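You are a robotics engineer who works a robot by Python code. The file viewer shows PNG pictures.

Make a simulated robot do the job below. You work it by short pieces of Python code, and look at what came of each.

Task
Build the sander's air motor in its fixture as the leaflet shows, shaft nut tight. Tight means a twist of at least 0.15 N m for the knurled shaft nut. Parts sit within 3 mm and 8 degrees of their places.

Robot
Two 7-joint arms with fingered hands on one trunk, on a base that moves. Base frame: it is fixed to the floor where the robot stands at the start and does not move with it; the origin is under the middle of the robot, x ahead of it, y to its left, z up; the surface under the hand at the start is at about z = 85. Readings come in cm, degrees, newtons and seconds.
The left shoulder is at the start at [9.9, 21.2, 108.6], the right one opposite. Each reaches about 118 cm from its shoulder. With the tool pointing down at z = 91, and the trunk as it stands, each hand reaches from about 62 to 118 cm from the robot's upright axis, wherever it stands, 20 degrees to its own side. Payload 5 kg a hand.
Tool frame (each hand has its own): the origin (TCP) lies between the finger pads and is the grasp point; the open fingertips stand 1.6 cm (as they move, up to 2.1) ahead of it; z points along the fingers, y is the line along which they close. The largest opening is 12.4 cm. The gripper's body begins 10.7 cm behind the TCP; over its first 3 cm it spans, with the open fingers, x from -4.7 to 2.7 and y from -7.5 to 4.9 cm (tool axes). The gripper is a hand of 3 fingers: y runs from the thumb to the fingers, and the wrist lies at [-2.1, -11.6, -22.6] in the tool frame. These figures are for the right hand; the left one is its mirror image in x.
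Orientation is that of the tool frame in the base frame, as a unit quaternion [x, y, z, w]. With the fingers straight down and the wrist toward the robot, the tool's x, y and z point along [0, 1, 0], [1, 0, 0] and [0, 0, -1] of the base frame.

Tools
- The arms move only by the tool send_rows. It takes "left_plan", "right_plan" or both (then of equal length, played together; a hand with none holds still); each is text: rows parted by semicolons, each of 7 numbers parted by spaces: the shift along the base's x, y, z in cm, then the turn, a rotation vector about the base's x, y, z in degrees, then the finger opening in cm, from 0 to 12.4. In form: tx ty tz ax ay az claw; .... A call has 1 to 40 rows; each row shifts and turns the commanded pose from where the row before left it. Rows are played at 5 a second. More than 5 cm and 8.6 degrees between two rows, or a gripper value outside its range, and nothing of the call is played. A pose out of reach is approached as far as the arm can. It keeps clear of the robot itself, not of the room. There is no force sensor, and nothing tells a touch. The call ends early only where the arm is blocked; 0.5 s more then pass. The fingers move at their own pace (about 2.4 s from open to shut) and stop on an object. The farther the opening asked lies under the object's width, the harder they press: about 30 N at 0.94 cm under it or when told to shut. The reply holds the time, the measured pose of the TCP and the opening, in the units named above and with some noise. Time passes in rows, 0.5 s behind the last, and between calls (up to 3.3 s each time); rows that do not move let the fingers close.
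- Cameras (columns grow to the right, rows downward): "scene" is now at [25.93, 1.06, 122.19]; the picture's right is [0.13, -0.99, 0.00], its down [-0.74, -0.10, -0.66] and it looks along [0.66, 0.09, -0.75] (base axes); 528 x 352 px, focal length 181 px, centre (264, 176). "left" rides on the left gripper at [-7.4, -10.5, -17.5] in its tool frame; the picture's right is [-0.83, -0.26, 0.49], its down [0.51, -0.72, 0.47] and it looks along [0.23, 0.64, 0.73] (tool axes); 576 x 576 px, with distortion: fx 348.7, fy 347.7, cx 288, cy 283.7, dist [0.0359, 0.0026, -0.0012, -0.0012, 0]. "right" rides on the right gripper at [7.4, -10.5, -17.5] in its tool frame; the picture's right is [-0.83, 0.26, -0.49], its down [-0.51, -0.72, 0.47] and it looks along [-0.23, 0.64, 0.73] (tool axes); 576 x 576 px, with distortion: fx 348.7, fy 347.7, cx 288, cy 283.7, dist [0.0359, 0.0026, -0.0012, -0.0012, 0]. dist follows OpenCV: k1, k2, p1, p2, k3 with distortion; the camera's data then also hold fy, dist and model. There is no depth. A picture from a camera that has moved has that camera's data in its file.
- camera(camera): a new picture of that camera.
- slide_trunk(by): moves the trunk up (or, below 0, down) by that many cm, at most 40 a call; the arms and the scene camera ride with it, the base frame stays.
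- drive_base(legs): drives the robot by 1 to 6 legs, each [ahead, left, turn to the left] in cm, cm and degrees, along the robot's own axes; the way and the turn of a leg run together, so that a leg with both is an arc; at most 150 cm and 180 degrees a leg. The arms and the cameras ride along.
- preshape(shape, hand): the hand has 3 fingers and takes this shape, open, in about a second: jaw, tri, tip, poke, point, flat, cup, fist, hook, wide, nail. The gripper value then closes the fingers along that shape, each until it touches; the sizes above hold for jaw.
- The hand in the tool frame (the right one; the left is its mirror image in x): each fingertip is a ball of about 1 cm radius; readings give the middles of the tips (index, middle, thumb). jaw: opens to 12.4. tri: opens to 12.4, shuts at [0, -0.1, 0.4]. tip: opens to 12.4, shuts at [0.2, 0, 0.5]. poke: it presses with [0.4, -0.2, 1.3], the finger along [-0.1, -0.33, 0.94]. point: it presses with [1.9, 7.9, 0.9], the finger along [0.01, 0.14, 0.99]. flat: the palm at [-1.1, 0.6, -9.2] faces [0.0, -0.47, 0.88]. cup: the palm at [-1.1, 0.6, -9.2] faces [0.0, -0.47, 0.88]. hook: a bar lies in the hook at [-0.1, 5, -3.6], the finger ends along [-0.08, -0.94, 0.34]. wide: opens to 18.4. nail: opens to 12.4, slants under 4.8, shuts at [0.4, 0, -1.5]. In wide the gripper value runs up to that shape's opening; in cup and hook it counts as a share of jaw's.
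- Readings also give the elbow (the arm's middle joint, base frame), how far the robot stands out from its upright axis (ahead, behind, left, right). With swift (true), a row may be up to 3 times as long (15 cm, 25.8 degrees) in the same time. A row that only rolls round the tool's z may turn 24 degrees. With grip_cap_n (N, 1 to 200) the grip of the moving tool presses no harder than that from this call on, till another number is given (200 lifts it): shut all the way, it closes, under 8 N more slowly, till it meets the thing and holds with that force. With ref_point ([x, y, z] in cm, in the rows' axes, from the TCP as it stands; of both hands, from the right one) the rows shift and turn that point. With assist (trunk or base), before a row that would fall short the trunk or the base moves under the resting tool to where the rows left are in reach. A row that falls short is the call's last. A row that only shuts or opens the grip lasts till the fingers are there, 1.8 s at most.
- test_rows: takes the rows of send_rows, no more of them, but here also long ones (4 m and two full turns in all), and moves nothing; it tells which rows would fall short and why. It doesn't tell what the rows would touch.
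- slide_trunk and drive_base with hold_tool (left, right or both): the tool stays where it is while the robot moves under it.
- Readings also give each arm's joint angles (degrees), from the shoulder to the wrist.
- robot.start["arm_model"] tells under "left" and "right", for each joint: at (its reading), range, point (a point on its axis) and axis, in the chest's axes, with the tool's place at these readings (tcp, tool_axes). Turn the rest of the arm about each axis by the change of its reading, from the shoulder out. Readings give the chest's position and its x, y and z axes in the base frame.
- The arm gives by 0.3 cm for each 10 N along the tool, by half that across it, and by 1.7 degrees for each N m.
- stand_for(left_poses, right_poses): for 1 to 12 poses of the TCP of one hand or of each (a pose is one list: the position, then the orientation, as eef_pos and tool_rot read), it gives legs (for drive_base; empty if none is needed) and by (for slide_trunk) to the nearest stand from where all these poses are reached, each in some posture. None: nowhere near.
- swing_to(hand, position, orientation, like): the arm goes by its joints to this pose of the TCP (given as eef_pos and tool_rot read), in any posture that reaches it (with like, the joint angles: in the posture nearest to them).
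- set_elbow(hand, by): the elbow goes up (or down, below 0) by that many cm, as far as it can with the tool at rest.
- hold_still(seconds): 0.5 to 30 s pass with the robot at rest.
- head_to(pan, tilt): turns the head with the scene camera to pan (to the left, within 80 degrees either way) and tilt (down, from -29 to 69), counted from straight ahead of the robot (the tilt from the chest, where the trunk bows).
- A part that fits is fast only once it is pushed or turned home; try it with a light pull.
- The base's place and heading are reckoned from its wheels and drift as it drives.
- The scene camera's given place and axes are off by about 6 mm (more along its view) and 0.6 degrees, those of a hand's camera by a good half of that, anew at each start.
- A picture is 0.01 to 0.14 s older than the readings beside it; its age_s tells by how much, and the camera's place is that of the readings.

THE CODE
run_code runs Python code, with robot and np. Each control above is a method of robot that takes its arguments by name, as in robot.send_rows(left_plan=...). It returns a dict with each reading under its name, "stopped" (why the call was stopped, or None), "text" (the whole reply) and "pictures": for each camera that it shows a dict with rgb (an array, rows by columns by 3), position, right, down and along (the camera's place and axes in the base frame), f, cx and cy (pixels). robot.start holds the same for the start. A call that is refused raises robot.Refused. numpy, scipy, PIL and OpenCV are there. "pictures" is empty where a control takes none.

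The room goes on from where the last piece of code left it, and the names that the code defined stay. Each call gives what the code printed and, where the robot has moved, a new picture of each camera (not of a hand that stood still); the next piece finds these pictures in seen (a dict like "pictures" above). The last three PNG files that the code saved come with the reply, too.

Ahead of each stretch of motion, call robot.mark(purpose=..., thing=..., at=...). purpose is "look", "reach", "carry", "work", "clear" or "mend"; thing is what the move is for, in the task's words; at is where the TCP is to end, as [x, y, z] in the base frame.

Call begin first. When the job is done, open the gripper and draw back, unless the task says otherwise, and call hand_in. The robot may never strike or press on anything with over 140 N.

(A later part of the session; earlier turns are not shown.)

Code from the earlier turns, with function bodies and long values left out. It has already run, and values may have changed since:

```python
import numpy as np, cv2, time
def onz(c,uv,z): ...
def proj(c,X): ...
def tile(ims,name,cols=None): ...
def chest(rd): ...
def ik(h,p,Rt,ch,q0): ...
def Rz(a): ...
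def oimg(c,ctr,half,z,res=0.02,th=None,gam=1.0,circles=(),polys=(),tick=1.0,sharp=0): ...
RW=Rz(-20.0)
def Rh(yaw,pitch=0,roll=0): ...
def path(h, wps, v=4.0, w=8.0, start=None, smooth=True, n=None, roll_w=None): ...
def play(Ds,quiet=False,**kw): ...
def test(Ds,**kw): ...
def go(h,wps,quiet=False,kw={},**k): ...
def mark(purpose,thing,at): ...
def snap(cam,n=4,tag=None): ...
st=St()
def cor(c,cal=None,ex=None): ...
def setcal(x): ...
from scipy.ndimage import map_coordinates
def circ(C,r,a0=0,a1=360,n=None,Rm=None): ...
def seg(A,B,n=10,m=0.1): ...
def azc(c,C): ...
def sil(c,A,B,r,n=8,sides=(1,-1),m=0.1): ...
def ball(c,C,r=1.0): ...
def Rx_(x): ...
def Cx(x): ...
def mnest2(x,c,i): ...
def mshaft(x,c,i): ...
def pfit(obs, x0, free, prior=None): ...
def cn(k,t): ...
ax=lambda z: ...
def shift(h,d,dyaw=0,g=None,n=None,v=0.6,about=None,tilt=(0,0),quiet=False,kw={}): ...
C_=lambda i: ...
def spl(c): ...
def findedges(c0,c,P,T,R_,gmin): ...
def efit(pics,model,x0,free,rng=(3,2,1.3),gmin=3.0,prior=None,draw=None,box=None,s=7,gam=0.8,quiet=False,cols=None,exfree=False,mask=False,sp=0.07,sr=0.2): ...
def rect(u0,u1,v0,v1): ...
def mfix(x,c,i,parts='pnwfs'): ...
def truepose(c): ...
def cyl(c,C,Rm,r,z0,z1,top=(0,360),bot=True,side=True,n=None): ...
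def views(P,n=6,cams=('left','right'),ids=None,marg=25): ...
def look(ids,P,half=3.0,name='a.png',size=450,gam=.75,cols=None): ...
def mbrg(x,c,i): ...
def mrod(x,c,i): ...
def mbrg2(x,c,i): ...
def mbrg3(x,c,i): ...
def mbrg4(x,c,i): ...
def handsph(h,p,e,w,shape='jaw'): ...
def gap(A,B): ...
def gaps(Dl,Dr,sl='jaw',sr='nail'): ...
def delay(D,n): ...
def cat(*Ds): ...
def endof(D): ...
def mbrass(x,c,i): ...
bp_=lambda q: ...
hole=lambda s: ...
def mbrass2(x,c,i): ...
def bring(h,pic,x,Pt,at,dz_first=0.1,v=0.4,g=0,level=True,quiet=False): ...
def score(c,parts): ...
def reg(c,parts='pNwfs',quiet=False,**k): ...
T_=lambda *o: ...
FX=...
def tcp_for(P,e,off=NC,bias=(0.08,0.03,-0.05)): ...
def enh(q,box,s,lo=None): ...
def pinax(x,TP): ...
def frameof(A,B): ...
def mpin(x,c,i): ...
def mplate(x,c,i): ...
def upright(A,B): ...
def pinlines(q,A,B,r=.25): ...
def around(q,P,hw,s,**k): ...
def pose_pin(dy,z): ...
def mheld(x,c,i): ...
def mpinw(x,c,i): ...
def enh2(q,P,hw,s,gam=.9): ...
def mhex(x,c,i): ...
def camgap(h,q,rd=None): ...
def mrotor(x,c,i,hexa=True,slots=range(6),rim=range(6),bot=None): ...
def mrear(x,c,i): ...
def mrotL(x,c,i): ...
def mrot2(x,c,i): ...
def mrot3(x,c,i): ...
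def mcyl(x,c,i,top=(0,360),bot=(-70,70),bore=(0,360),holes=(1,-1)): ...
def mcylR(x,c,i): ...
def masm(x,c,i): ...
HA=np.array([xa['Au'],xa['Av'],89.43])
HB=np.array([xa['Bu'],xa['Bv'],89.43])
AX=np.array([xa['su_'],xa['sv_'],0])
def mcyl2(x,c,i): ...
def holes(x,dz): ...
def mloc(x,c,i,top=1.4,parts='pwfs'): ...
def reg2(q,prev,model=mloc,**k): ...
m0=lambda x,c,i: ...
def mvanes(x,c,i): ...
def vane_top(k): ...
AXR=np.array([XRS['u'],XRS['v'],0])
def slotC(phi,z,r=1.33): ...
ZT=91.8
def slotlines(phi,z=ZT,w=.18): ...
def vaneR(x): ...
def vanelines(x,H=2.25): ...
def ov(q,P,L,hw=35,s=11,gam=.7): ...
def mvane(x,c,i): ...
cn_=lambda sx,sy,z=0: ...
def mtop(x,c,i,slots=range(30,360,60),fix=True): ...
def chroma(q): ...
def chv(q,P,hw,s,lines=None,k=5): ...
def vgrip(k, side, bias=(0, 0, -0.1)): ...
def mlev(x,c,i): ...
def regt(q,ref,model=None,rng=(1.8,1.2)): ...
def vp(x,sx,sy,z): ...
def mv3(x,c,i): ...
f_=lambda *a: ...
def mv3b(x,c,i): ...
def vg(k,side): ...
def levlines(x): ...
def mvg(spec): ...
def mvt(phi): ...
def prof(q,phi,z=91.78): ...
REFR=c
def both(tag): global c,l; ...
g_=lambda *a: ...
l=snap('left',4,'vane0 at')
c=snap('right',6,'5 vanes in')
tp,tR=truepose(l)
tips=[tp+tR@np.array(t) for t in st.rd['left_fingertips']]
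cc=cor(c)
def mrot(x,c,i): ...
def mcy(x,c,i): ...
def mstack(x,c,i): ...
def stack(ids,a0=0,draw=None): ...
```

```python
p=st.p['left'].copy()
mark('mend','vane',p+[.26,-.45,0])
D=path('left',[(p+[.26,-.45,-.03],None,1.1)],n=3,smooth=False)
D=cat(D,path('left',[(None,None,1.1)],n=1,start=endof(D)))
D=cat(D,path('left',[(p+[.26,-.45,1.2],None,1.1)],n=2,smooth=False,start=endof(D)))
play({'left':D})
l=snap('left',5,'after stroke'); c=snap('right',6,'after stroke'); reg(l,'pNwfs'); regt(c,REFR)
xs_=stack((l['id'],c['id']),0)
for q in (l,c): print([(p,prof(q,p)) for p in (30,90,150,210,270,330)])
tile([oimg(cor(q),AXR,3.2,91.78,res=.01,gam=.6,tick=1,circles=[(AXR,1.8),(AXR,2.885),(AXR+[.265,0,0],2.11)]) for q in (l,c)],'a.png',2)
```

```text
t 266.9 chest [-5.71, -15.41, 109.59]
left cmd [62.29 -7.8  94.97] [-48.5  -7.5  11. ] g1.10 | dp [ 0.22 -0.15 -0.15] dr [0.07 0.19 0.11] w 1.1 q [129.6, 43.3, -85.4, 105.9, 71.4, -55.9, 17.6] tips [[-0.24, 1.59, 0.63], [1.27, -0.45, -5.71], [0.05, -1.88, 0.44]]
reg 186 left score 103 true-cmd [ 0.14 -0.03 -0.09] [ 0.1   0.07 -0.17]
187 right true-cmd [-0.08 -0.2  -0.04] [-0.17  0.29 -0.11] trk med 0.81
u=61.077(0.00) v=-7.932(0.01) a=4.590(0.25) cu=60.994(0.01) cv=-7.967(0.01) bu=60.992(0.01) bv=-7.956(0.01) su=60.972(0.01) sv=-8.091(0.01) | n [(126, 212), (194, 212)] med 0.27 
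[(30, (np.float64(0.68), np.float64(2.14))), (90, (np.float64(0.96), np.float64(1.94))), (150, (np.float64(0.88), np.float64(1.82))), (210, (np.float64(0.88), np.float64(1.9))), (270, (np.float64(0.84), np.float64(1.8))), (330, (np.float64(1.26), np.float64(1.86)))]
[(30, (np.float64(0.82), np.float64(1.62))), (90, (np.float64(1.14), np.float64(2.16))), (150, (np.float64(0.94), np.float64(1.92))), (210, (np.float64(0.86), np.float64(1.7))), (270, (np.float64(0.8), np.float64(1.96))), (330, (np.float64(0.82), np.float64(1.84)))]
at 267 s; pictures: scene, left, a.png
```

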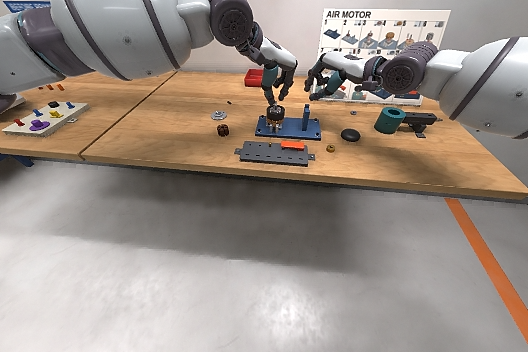

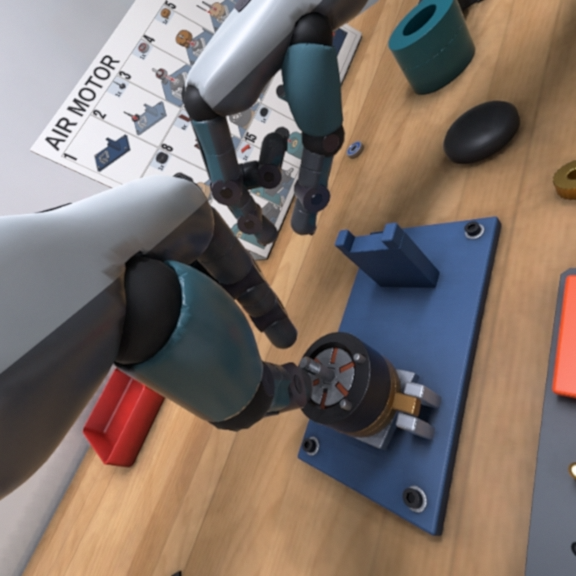

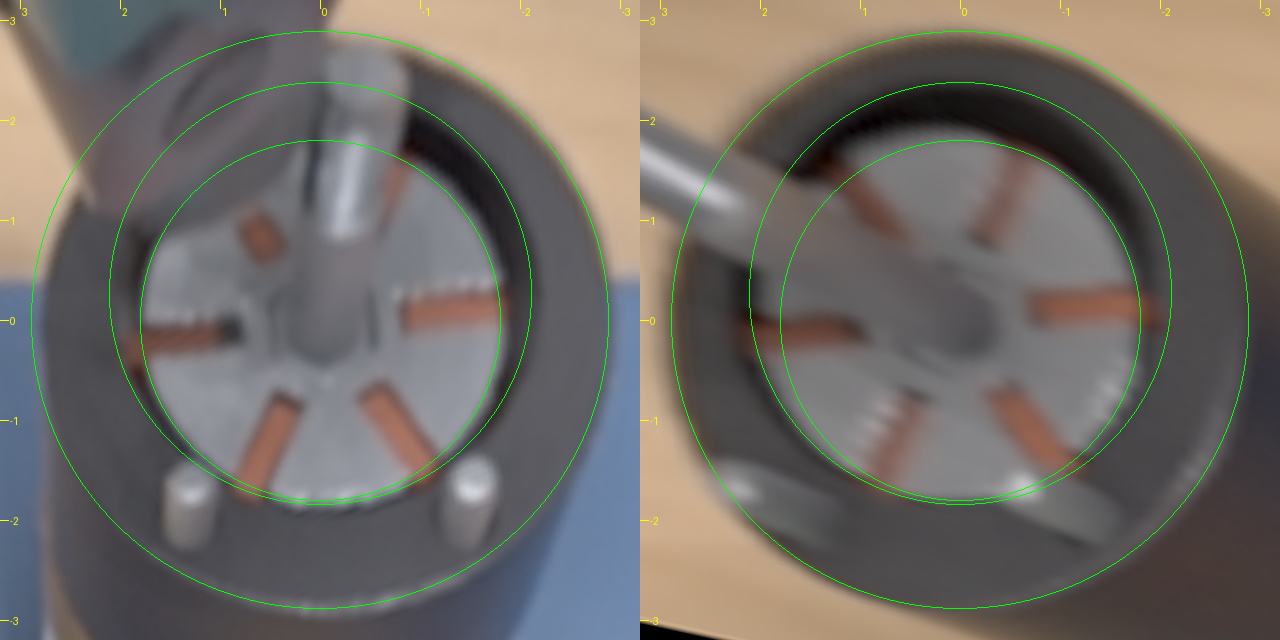

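```python
p=st.p['left']+[.22,-.03,0]; p[2]=93.68
mark('mend','rotor',p+[.25,-.09,0])
D=path('left',[(p+[0,0,.5],None,1.1)],n=2,smooth=False)
D=cat(D,path('left',[(p,None,1.1)],n=2,smooth=False,start=endof(D)))
D=cat(D,path('left',[(None,None,1.1)],n=1,start=endof(D)))
D=cat(D,path('left',[(p+[.23,-.08,0],None,1.1)],n=2,smooth=False,start=endof(D)))
play({'left':D})
l=snap('left',5,'after stroke2'); c=snap('right',6,'after stroke2'); reg(l,'pNwfs'); regt(c,REFR,mcy)
def rot_angle(q,ps=(90,150,210,270),z=91.76):
    out=[]
    for p in ps:
        a=np.arange(-20,20.1,.25);o=0
        for r in (1.2,1.35,1.5,1.65):
            uv=proj(cor(q),AXR+np.stack([r*np.cos(np.radians(p+a)),r*np.sin(np.radians(p+a)),z+0*a],1));o=o+map_coordinates(chroma(q),[uv[:,1],uv[:,0]],order=1)
        w=np.maximum(o-(o.max()+o.min())/2,0);out.append(round(float((w*a).sum()/w.sum()),1))
    return out
for i in (180,186,l['id']): print(i,rot_angle(st.pics[i]))
for i in (179,187,c['id']): print(i,rot_angle(st.pics[i],(90,150,210,270,330)))
tile([oimg(cor(q),AXR,3.2,91.78,res=.01,gam=.6,tick=1,circles=[(AXR,1.8),(AXR,2.885),(AXR+[.265,0,0],2.11)]) for q in (l,c)],'a.png',2)
```

```text
t 268.8 chest [-5.85, -15.42, 110.24]
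left cmd [62.74 -7.91 93.68] [-48.5  -7.5  11. ] g1.10 | dp [ 0.18 -0.14  0.14] dr [0.07 0.19 0.11] w 1.06 q [128.0, 43.0, -85.8, 105.2, 70.2, -55.0, 17.4] tips [[-0.24, 1.59, 0.63], [1.27, -0.45, -5.71], [0.04, -1.79, 0.41]]
reg 188 left score 96 true-cmd [ 0.07 -0.01  0.24] [ 0.09  0.12 -0.14]
189 right true-cmd [-0.12 -0.22 -0.04] [-0.47  0.29 -0.03] trk med 0.56
180 [-0.8, 0.6, 2.1, 0.8]
186 [7.3, 7.0, 5.8, 4.7]
188 [6.1, 6.3, 6.3, 5.1]
179 [-1.8, -6.9, -2.6, 1.7, 6.2]
187 [5.4, 1.7, 2.8, 6.2, 9.9]
189 [2.0, -1.4, 2.8, 8.2, 11.4]
at 269 s; pictures: scene, left, a.png
```

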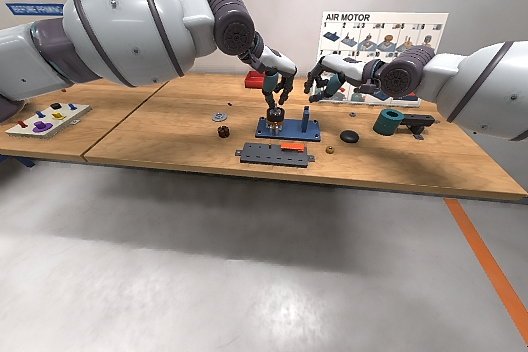

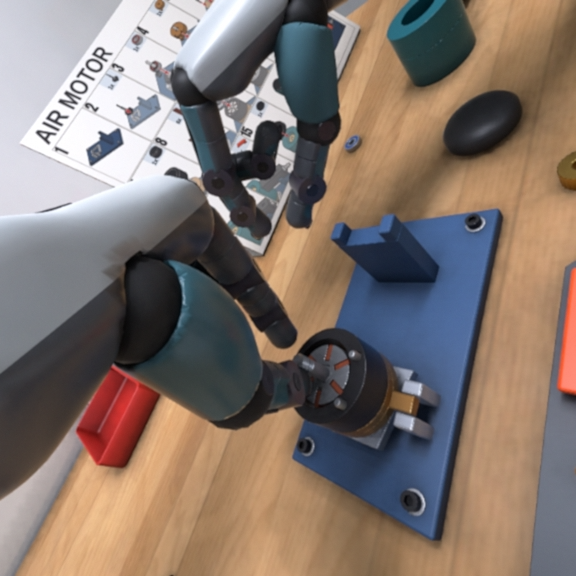

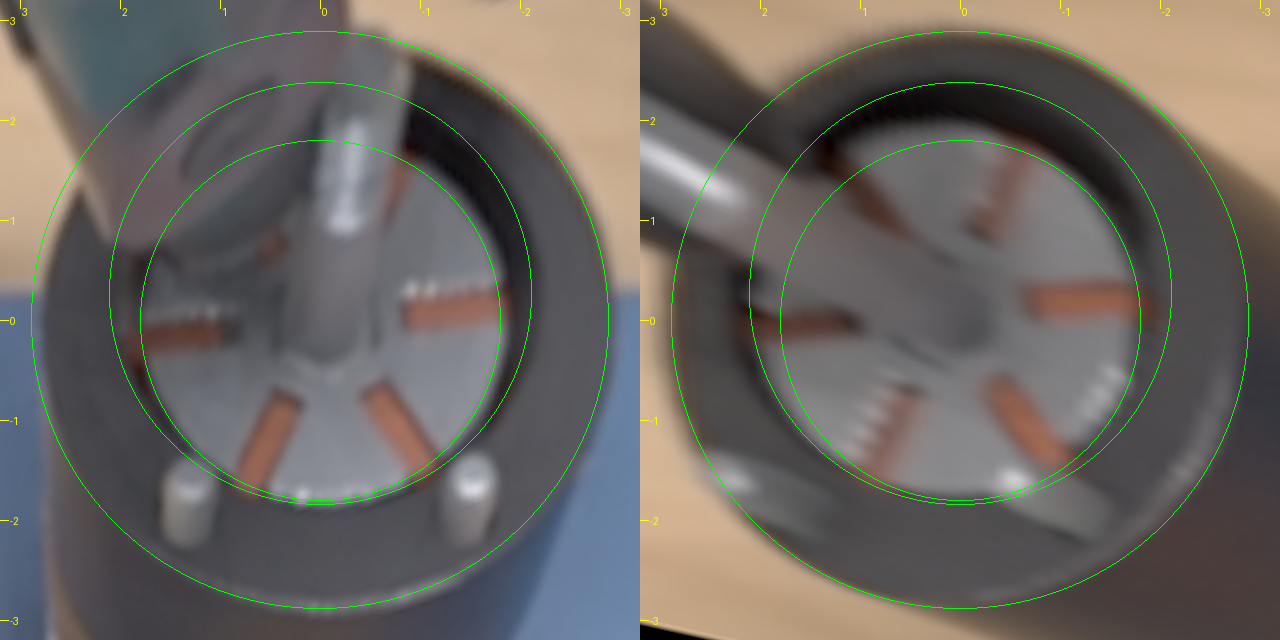

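```python
tp,tR=truepose(l); tips=[tp+tR@np.array(t) for t in st.rd['left_fingertips']]; print(np.array(tips),tips[2]-AXR)
cc=cor(c)
tile([around(c,tips[2],50,8,gam=.5,lines=[ball(cc,tips[2],1.1),ball(cc,tips[0],.9)]),enh2(c,tips[2],50,8),enh2(st.pics[187],tips[2],50,8),enh2(st.pics[185],tips[2],50,8)],'a.png',2)
```

```text
[[63.82 -9.24 93.47]
 [62.13 -6.91 99.66]
 [61.74 -6.55 93.3 ]] [ 0.66  1.37 93.3 ]
at 269 s; pictures: a.png
```

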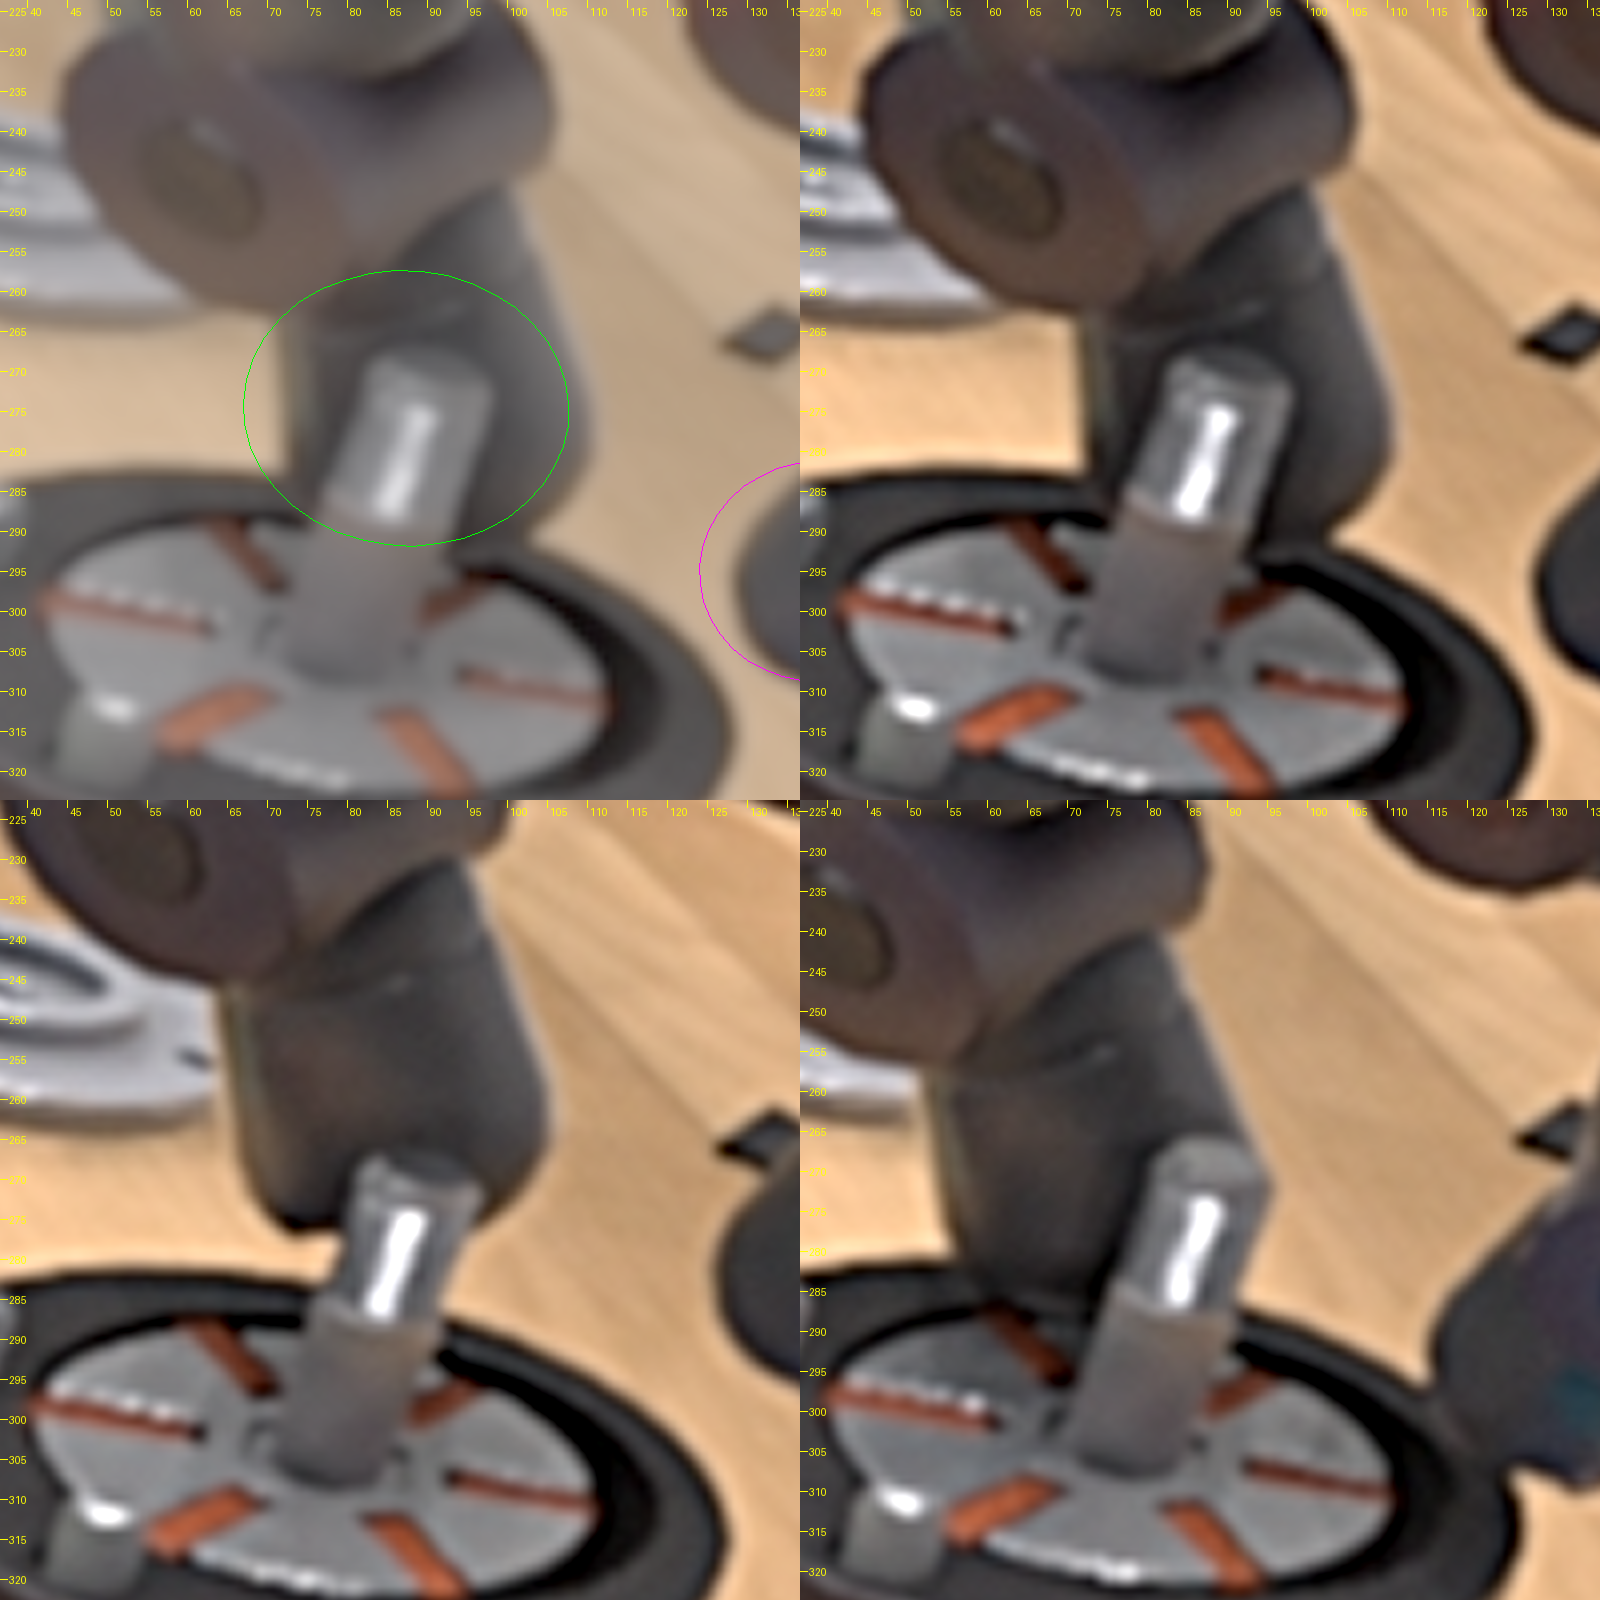

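```python
K=onz(cor(st.pics[187]),(74,276.5),92.78)-truepose(st.pics[186])[0]+truepose(l)[0]; print('nail corner',K-AXR)
p=st.p['left']+[.16,-.04,.3]
go('left',[(p,None,1.1)],n=3,smooth=False)
l=snap('left',5,'after stroke3'); c=snap('right',6,'after stroke3'); reg(l,'pNwfs'); regt(c,REFR,mcy)
print(rot_angle(l),rot_angle(c,(90,150,210,270,330)))
tile([oimg(cor(l),AXR,3.2,91.78,res=.01,gam=.6,tick=1,circles=[(AXR,1.8),(AXR,2.885),(AXR+[.265,0,0],2.11)]),enh2(c,AXR+[0,0,92.5],40,8)],'a.png',2)
```

```text
nail corner [ 0.53  1.76 91.85]
t 269.7 chest [-5.88, -15.36, 110.29]
left cmd [62.9  -7.95 93.98] [-48.5  -7.5  11. ] g1.10 | dp [ 0.17 -0.07 -0.14] dr [0.16 0.32 0.12] w 1.2 q [127.9, 42.8, -85.7, 104.9, 70.3, -55.0, 17.2] tips [[-0.24, 1.59, 0.63], [1.27, -0.45, -5.71], [-0.08, -1.79, 0.42]]
reg 190 left score 100 true-cmd [ 0.14  0.02 -0.05] [ 0.11  0.15 -0.14]
191 right true-cmd [-0.09 -0.25 -0.06] [-0.61  0.39  0.03] trk med 0.59
[6.4, 7.0, 6.2, 4.6] [1.7, -1.9, 2.5, 8.4, 11.6]
at 270 s; pictures: scene, a.png
```

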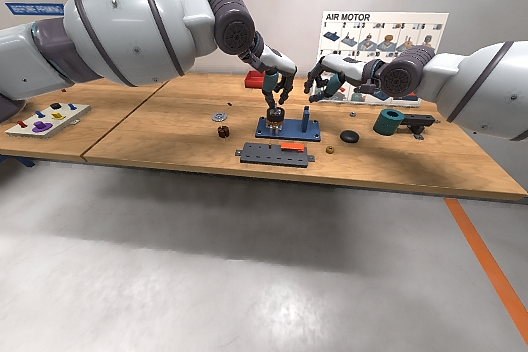

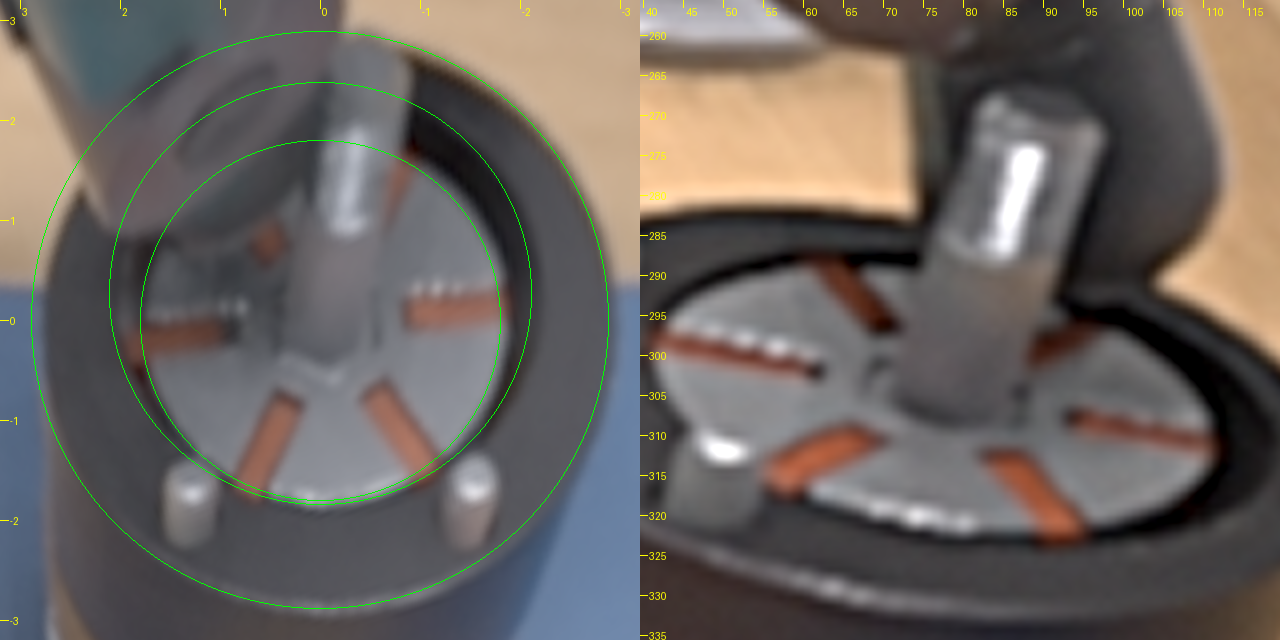

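```python
p=st.p['left'].copy()
go('left',[(p+[.15,-.3,0],None,1.1),(p+[.55,-.72,-.08],None,1.1)],n=4,smooth=False)
def look2(tag):
    global l,c
    l=snap('left',5,tag); c=snap('right',6,tag); reg(l,'pNwfs'); regt(c,REFR,mcy)
    a=rot_angle(l);b=rot_angle(c,(90,150,210,270,330));print(a,np.mean(a),b,np.mean(b))
    tile([oimg(cor(l),AXR,3.2,91.78,res=.01,gam=.6,tick=1,circles=[(AXR,1.8),(AXR,2.885),(AXR+[.265,0,0],2.11)]),enh2(c,AXR+[0,0,92.5],40,8)],'a.png',2)
look2('stroke4')
```

```text
t 271.0 chest [-5.88, -15.34, 110.3]
left cmd [63.45 -8.67 93.9 ] [-48.5  -7.5  11. ] g1.10 | dp [ 0.23  0.02 -0.15] dr [0.07 0.19 0.11] w 0.99 q [127.8, 41.9, -85.6, 104.0, 70.2, -55.0, 17.2] tips [[-0.24, 1.59, 0.63], [1.27, -0.45, -5.71], [0.11, -1.94, 0.45]]
reg 192 left score 100 true-cmd [ 0.06  0.08 -0.02] [ 0.04  0.09 -0.19]
193 right true-cmd [-0.08 -0.16 -0.06] [-0.35  0.37 -0.13] trk med 0.50
[-1.5, 3.6, 4.3, -0.0] 1.6 [-4.0, -6.4, -0.3, 2.2, 3.3] -1.04
at 271 s; pictures: scene, left, a.png
```

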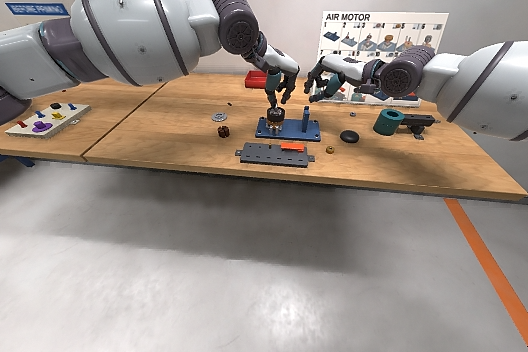

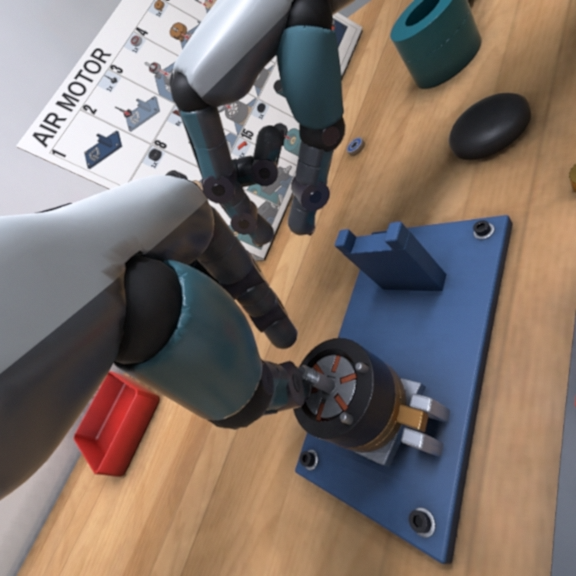

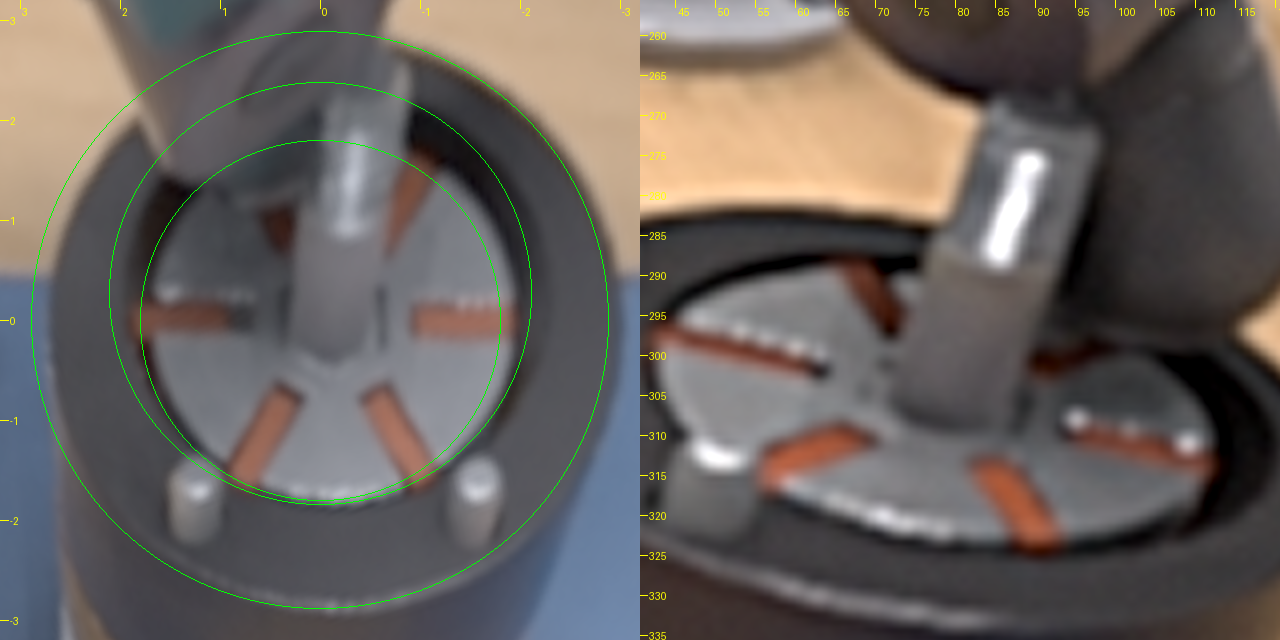

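```python
vs=views((66.24,13.4,85.6),14); print(vs)
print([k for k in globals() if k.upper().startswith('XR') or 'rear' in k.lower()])
look([v[1] for v in vs[:8]],(66.24,13.4,85.6),3.8,'a.png',size=420,cols=4)
```

```text
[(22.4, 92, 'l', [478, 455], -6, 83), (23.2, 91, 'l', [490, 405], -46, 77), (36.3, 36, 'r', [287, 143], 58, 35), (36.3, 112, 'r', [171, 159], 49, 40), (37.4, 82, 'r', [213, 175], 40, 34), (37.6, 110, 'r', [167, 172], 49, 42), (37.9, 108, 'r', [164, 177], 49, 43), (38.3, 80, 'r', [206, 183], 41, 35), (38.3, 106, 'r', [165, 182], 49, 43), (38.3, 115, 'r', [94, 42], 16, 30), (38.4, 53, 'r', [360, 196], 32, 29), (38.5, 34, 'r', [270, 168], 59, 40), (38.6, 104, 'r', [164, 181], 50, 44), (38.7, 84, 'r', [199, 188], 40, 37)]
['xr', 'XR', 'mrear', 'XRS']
at 271 s; pictures: a.png
```

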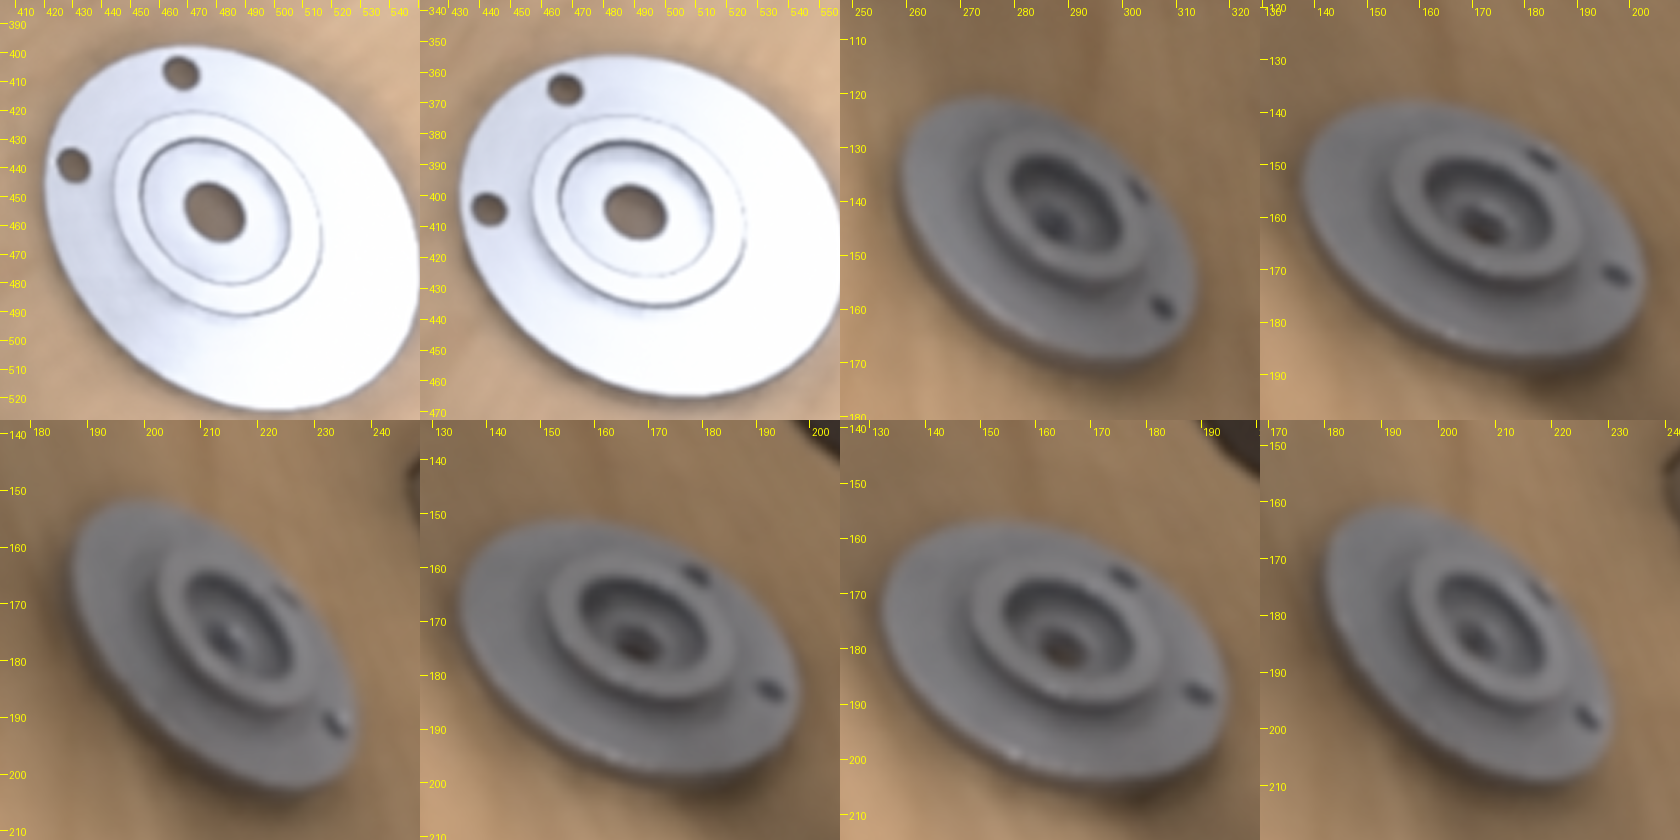

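```python
def mrear(x,c,i):
    C=Cx(x);Rm=Rx_(x);up=Rm[:,2];az=azc(c,C)-x['a']
    E=[circ(C,x['r'],Rm=Rm,n=60),circ(C+up*x['hb'],x['rb'],Rm=Rm,n=36),circ(C+up*x['hb'],x['rk'],Rm=Rm,n=30)]
    d=c['position']-C
    if d[2]/np.linalg.norm(d)<.8: E+=[circ(C-up*x['h'],x['r'],az-55,az+55,14,Rm)]
    else: E+=[circ(C+up*x['hf'],x['ri'],Rm=Rm,n=16)]
    for s in (-1,1): E.append(circ(C+Rm@Rz(s*x['ah'])@[x['Rh'],0,0],x['rh'],n=12,Rm=Rm))
    return E
P_=[st.pics[i] for i in (92,91,112,110,108,146,157,187)]
print(['ex' in q for q in P_])
x0=dict(u=66.24,v=13.4,z=85.45,a=0,r=2.88,h=.4,hb=.5,rb=1.38,rk=.98,hf=0,ri=.46,ah=35,Rh=2.367,rh=.29)
XP=efit(P_,mrear,x0,['u','v','z','a','r','h','hb','rb','rk','ri','ah','Rh','rh'],rng=(3,2,1.3),draw='a.png',s=6,cols=4)
for y in (90,100,110,120):
    e=(y,0,0);p=np.array([66.24,13.4,85.0])
    q,err=ik('left',RW.T@p,RW.T@Rh(*e),chest(st.rd),np.array(st.rd['left_joint angles']));print(y,q.round(),round(err,2),camgap('left',q))
for y in (-60,-70,-80,-90):
    e=(y,0,0);p=np.array([61.06,-7.95,92])
    q,err=ik('left',RW.T@p,RW.T@Rh(*e),chest(st.rd),np.array(st.rd['left_joint angles']));print(y,q.round(),round(err,2),camgap('left',q))
```

```text
[False, False, True, True, True, True, True, True]
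u=66.300(0.00) v=13.315(0.00) z=85.395(0.00) a=0.908(0.14) r=2.910(0.00) h=0.020(0.01) hb=0.496(0.01) rb=1.596(0.00) rk=1.113(0.00) ri=0.484(0.01) ah=35.647(0.14) Rh=2.374(0.01) rh=0.296(0.00) | n [(152, 166), (166, 166), (161, 164), (164, 164), (161, 164), (162, 164), (161, 164), (119, 164)] med 0.29 
90 [ 129.   34.  -97.   83.   68. -113.  135.] 0.0 (-6.5, 8.7)
100 [ 130.   32.  -98.   79.   73. -115.  143.] 0.0 (-5.5, 9.4)
110 [ 132.   30. -103.   74.   81. -115.  151.] 0.0 (-4.6, 9.8)
120 [ 134.   28. -107.   70.   89. -115.  158.] 0.0 (-3.7, 10.2)
-60 [124.  41. -81.  96.  92. -61.  -5.] 0.0 (1.1, 10.8)
-70 [122.  39. -77.  93.  98. -65. -18.] 0.0 (3.3, 10.3)
-80 [120.  37. -75.  89. 103. -69. -31.] 0.0 (5.4, 9.4)
-90 [121.  36. -76.  85. 110. -73. -43.] 0.0 (7.0, 8.3)
at 271 s; pictures: a.png
```

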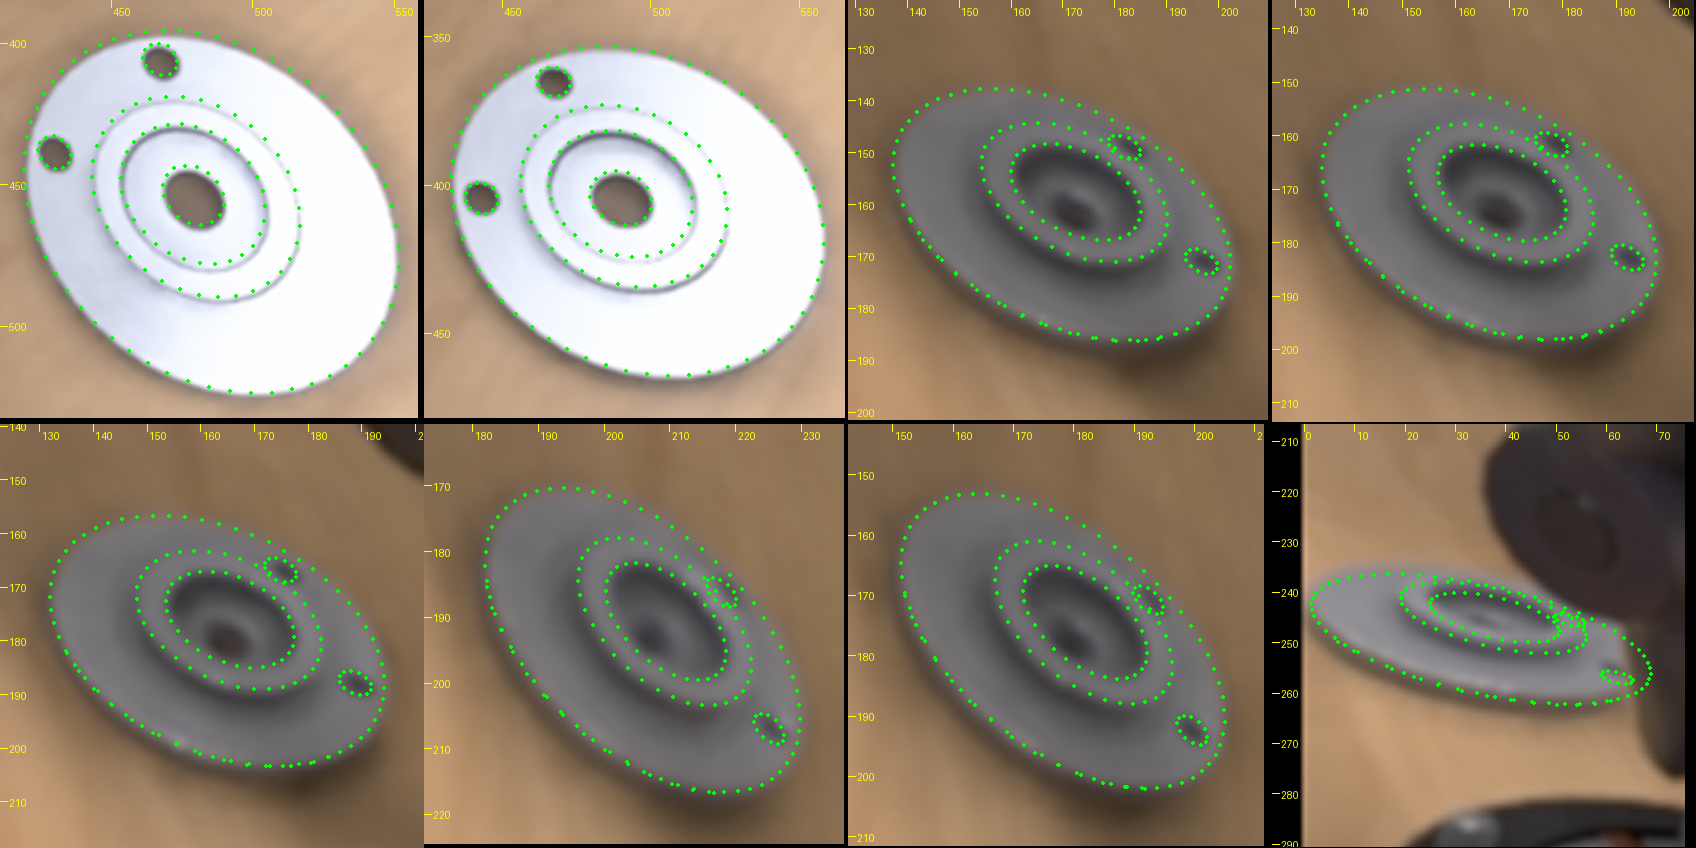

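```python
XP.update(z=85.42,h=.37)
NCL=np.array([-.38,-.08,-1.55]); eP=np.array([98,0,0])
pP=np.r_[(np.array([XP['u'],XP['v'],0])-Rh(*eP)@NCL)[:2],84.92]
q=st.p['left']
D=path('left',[(q+[0,0,1.0],None,1.1)],n=2,smooth=False)
D=cat(D,path('left',[(q+[.4,1.2,3.2],(-40,-6,9),2),((65,4,96),(30,-2,4),6),(pP+[0,-1,7],(90,0,0),10)],v=2.6,w=8,start=endof(D)))
print(len(D),min(gaps(D,path('right',[(None,None,None)]),'jaw','jaw')))
D2=cat(D,path('left',[(pP+[0,0,2.6],eP,4.2),(pP,eP,4.2)],start=endof(D)))
print(test({'left':D2})[:400])
```

```text
22 4.8
every row is in reach
left fingertips at the last pose, as now bent (base frame): [[57.0, 36.5, 84.1], [56.6, 34.1, 90.4], [58.4, 33.4, 84.3]]
at 271 s; pictures: scene
```

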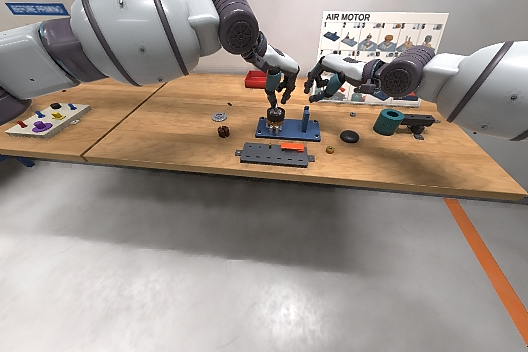

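```python
mark('reach','rear plate',pP)
play({'left':D})
st.rd=robot.preshape(shape='nail',hand='left'); st.g['left']=12.4
D=path('left',[(pP+[0,0,2.8],eP,4.2)],n=8); D[:,6]=np.maximum(4.2,12.4-np.arange(len(D))*2.5)
D=cat(D,path('left',[(None,None,4.2)],n=1,start=endof(D)))
play({'left':D})
l=snap('left',5,'rear hover'); c=snap('right',6,'6 vanes'); regt(c,REFR,mcy)
print(rot_angle(c,(30,90,150,210,270,330)),[(p,prof(c,p)) for p in (30,90,150,210,270,330)])
x=efit([l],mrear,XP,['u','v','a'],rng=(5,3,2,1.3),mask=True,draw='b.png',s=8)
tile([enh2(c,AXR+[0,0,92.2],62,6),around(c,Cx(XP)+[0,0,1.5],50,7.4,gam=.7)],'a.png')
```

```text
t 275.7 chest [-5.8, -15.48, 110.04]
left cmd [65.91 12.34 91.92] [90.  0.  0.] g10.00 | dp [ 0.24 -0.08 -0.21] dr [0.   0.   0.04] w 9.65 q [142.3, 31.7, -109.1, 82.9, 79.9, -109.1, 135.4] tips [[0.11, 5.77, 0.52], [1.27, -0.45, -5.71], [0.0, -5.9, 0.42]]
t 278.9 chest [-5.84, -15.44, 110.32]
left cmd [65.91 13.34 87.72] [98.  0.  0.] g4.20 | dp [ 0.17 -0.05 -0.32] dr [0.01 0.11 0.13] w 4.31 q [142.9, 29.3, -117.1, 80.0, 86.4, -104.9, 142.8] tips [[-0.39, 3.1, -1.48], [1.27, -0.45, -5.71], [-0.24, -3.22, -1.66]]
195 right true-cmd [-0.09 -0.2  -0.11] [-0.61  0.49 -0.07] trk med 0.32
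[0.5, -4.8, -9.1, -3.7, 0.2, 2.7] [(30, (np.float64(0.94), np.float64(1.98))), (90, (np.float64(1.06), np.float64(2.08))), (150, (np.float64(0.88), np.float64(1.88))), (210, (np.float64(0.82), np.float64(1.64))), (270, (np.float64(0.78), np.float64(1.82))), (330, (np.float64(0.92), np.float64(1.9)))]
u=66.255(0.01) v=13.433(0.01) a=5.496(0.44) | n [(38, 166)] med 0.26
at 279 s; pictures: scene, left, b.png, a.png
```

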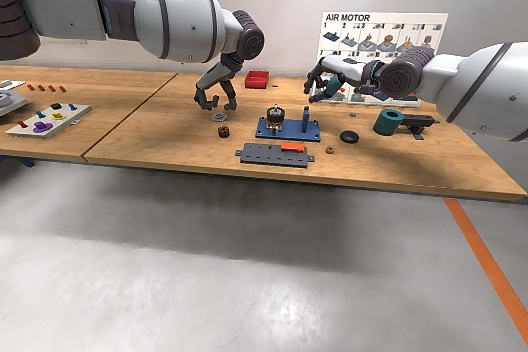

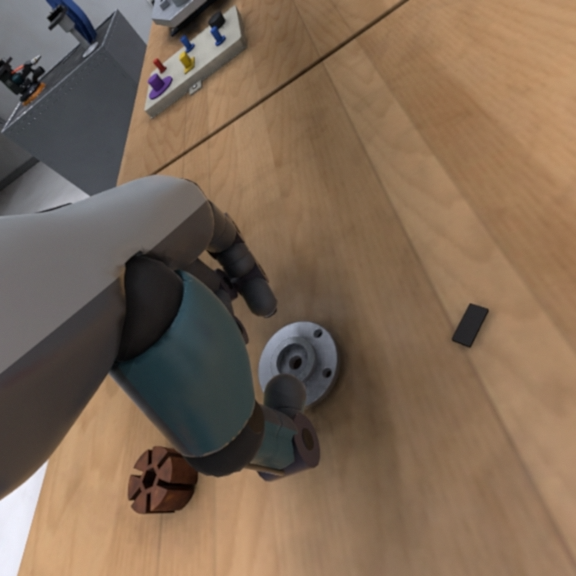

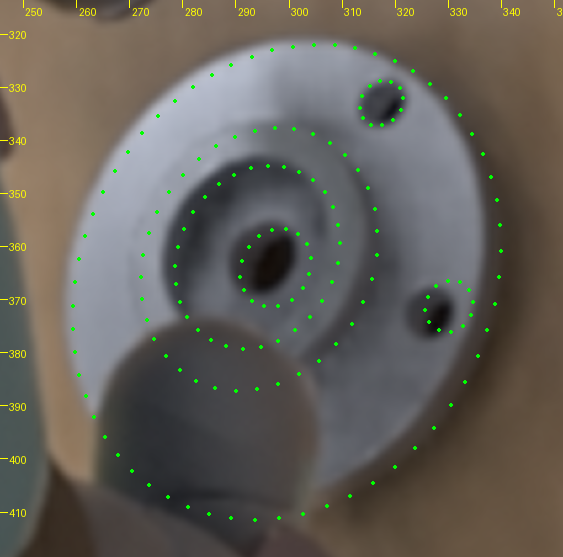

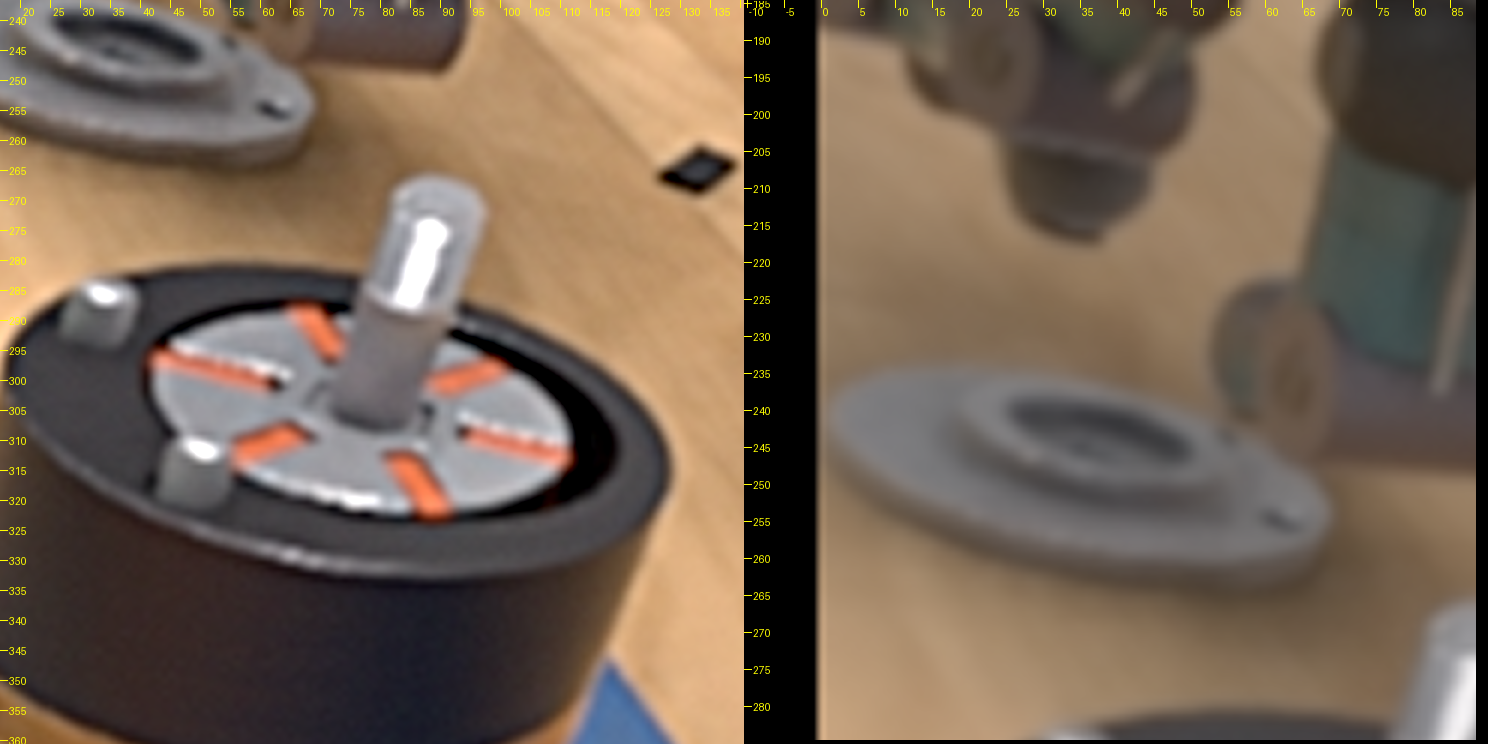

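```python
def mrear2(x,c,i):
    C=Cx(x);Rm=Rx_(x);up=Rm[:,2];a0,a1=x['arc'][i]
    E=[circ(C,x['r'],a0,a1,44,Rm),circ(C+up*x['hb'],x['rb'],a0,a1,26,Rm),circ(C+up*x['hb'],x['rk'],a0-10,a1+10,26,Rm)]
    for s in x['hs'][i]: E.append(circ(C+Rm@Rz(s*x['ah'])@[x['Rh'],0,0],x['rh'],n=12,Rm=Rm))
    return E
x0=dict(XP); x0.update(arc=[(-55,215)],hs=[(-1,1)],u=66.1,v=13.35)
x=efit([l],mrear2,x0,['u','v','a'],rng=(3,2,1.3),draw='b.png',s=8)
x2=efit([l],mrear2,x,['u','v','a','z'],rng=(2,1.3))
tp,tR=truepose(l); print(tp-l['cp'])
tips=[tp+tR@np.array(t) for t in st.rd['left_fingertips']]; print(np.array(tips)); print('pinch',(tips[0]+tips[2])/2,'plate',Cx(x))
cl=cor(l);cc=cor(c)
tile([around(l,Cx(x),90,4,gam=.7,lines=[ball(cl,tips[0],.9),ball(cl,tips[2],1.05)]),around(c,Cx(XP)+[0,0,2],60,6,gam=.7,lines=[ball(cc,tips[0],.9),ball(cc,tips[2],1.05)])],'a.png')
```

```text
u=66.103(0.01) v=13.602(0.01) a=0.683(0.29) | n [(115, 120)] med 0.3 
u=66.013(0.01) v=13.739(0.02) a=0.324(0.26) z=85.170(0.04) | n [(115, 120)] med 0.2 
[ 0.2  -0.04 -0.32]
[[66.06 16.43 88.88]
 [64.92 12.69 93.11]
 [66.8  10.15 89.06]]
pinch [66.43 13.29 88.97] plate [66.1  13.6  85.42]
at 279 s; pictures: b.png, a.png
```

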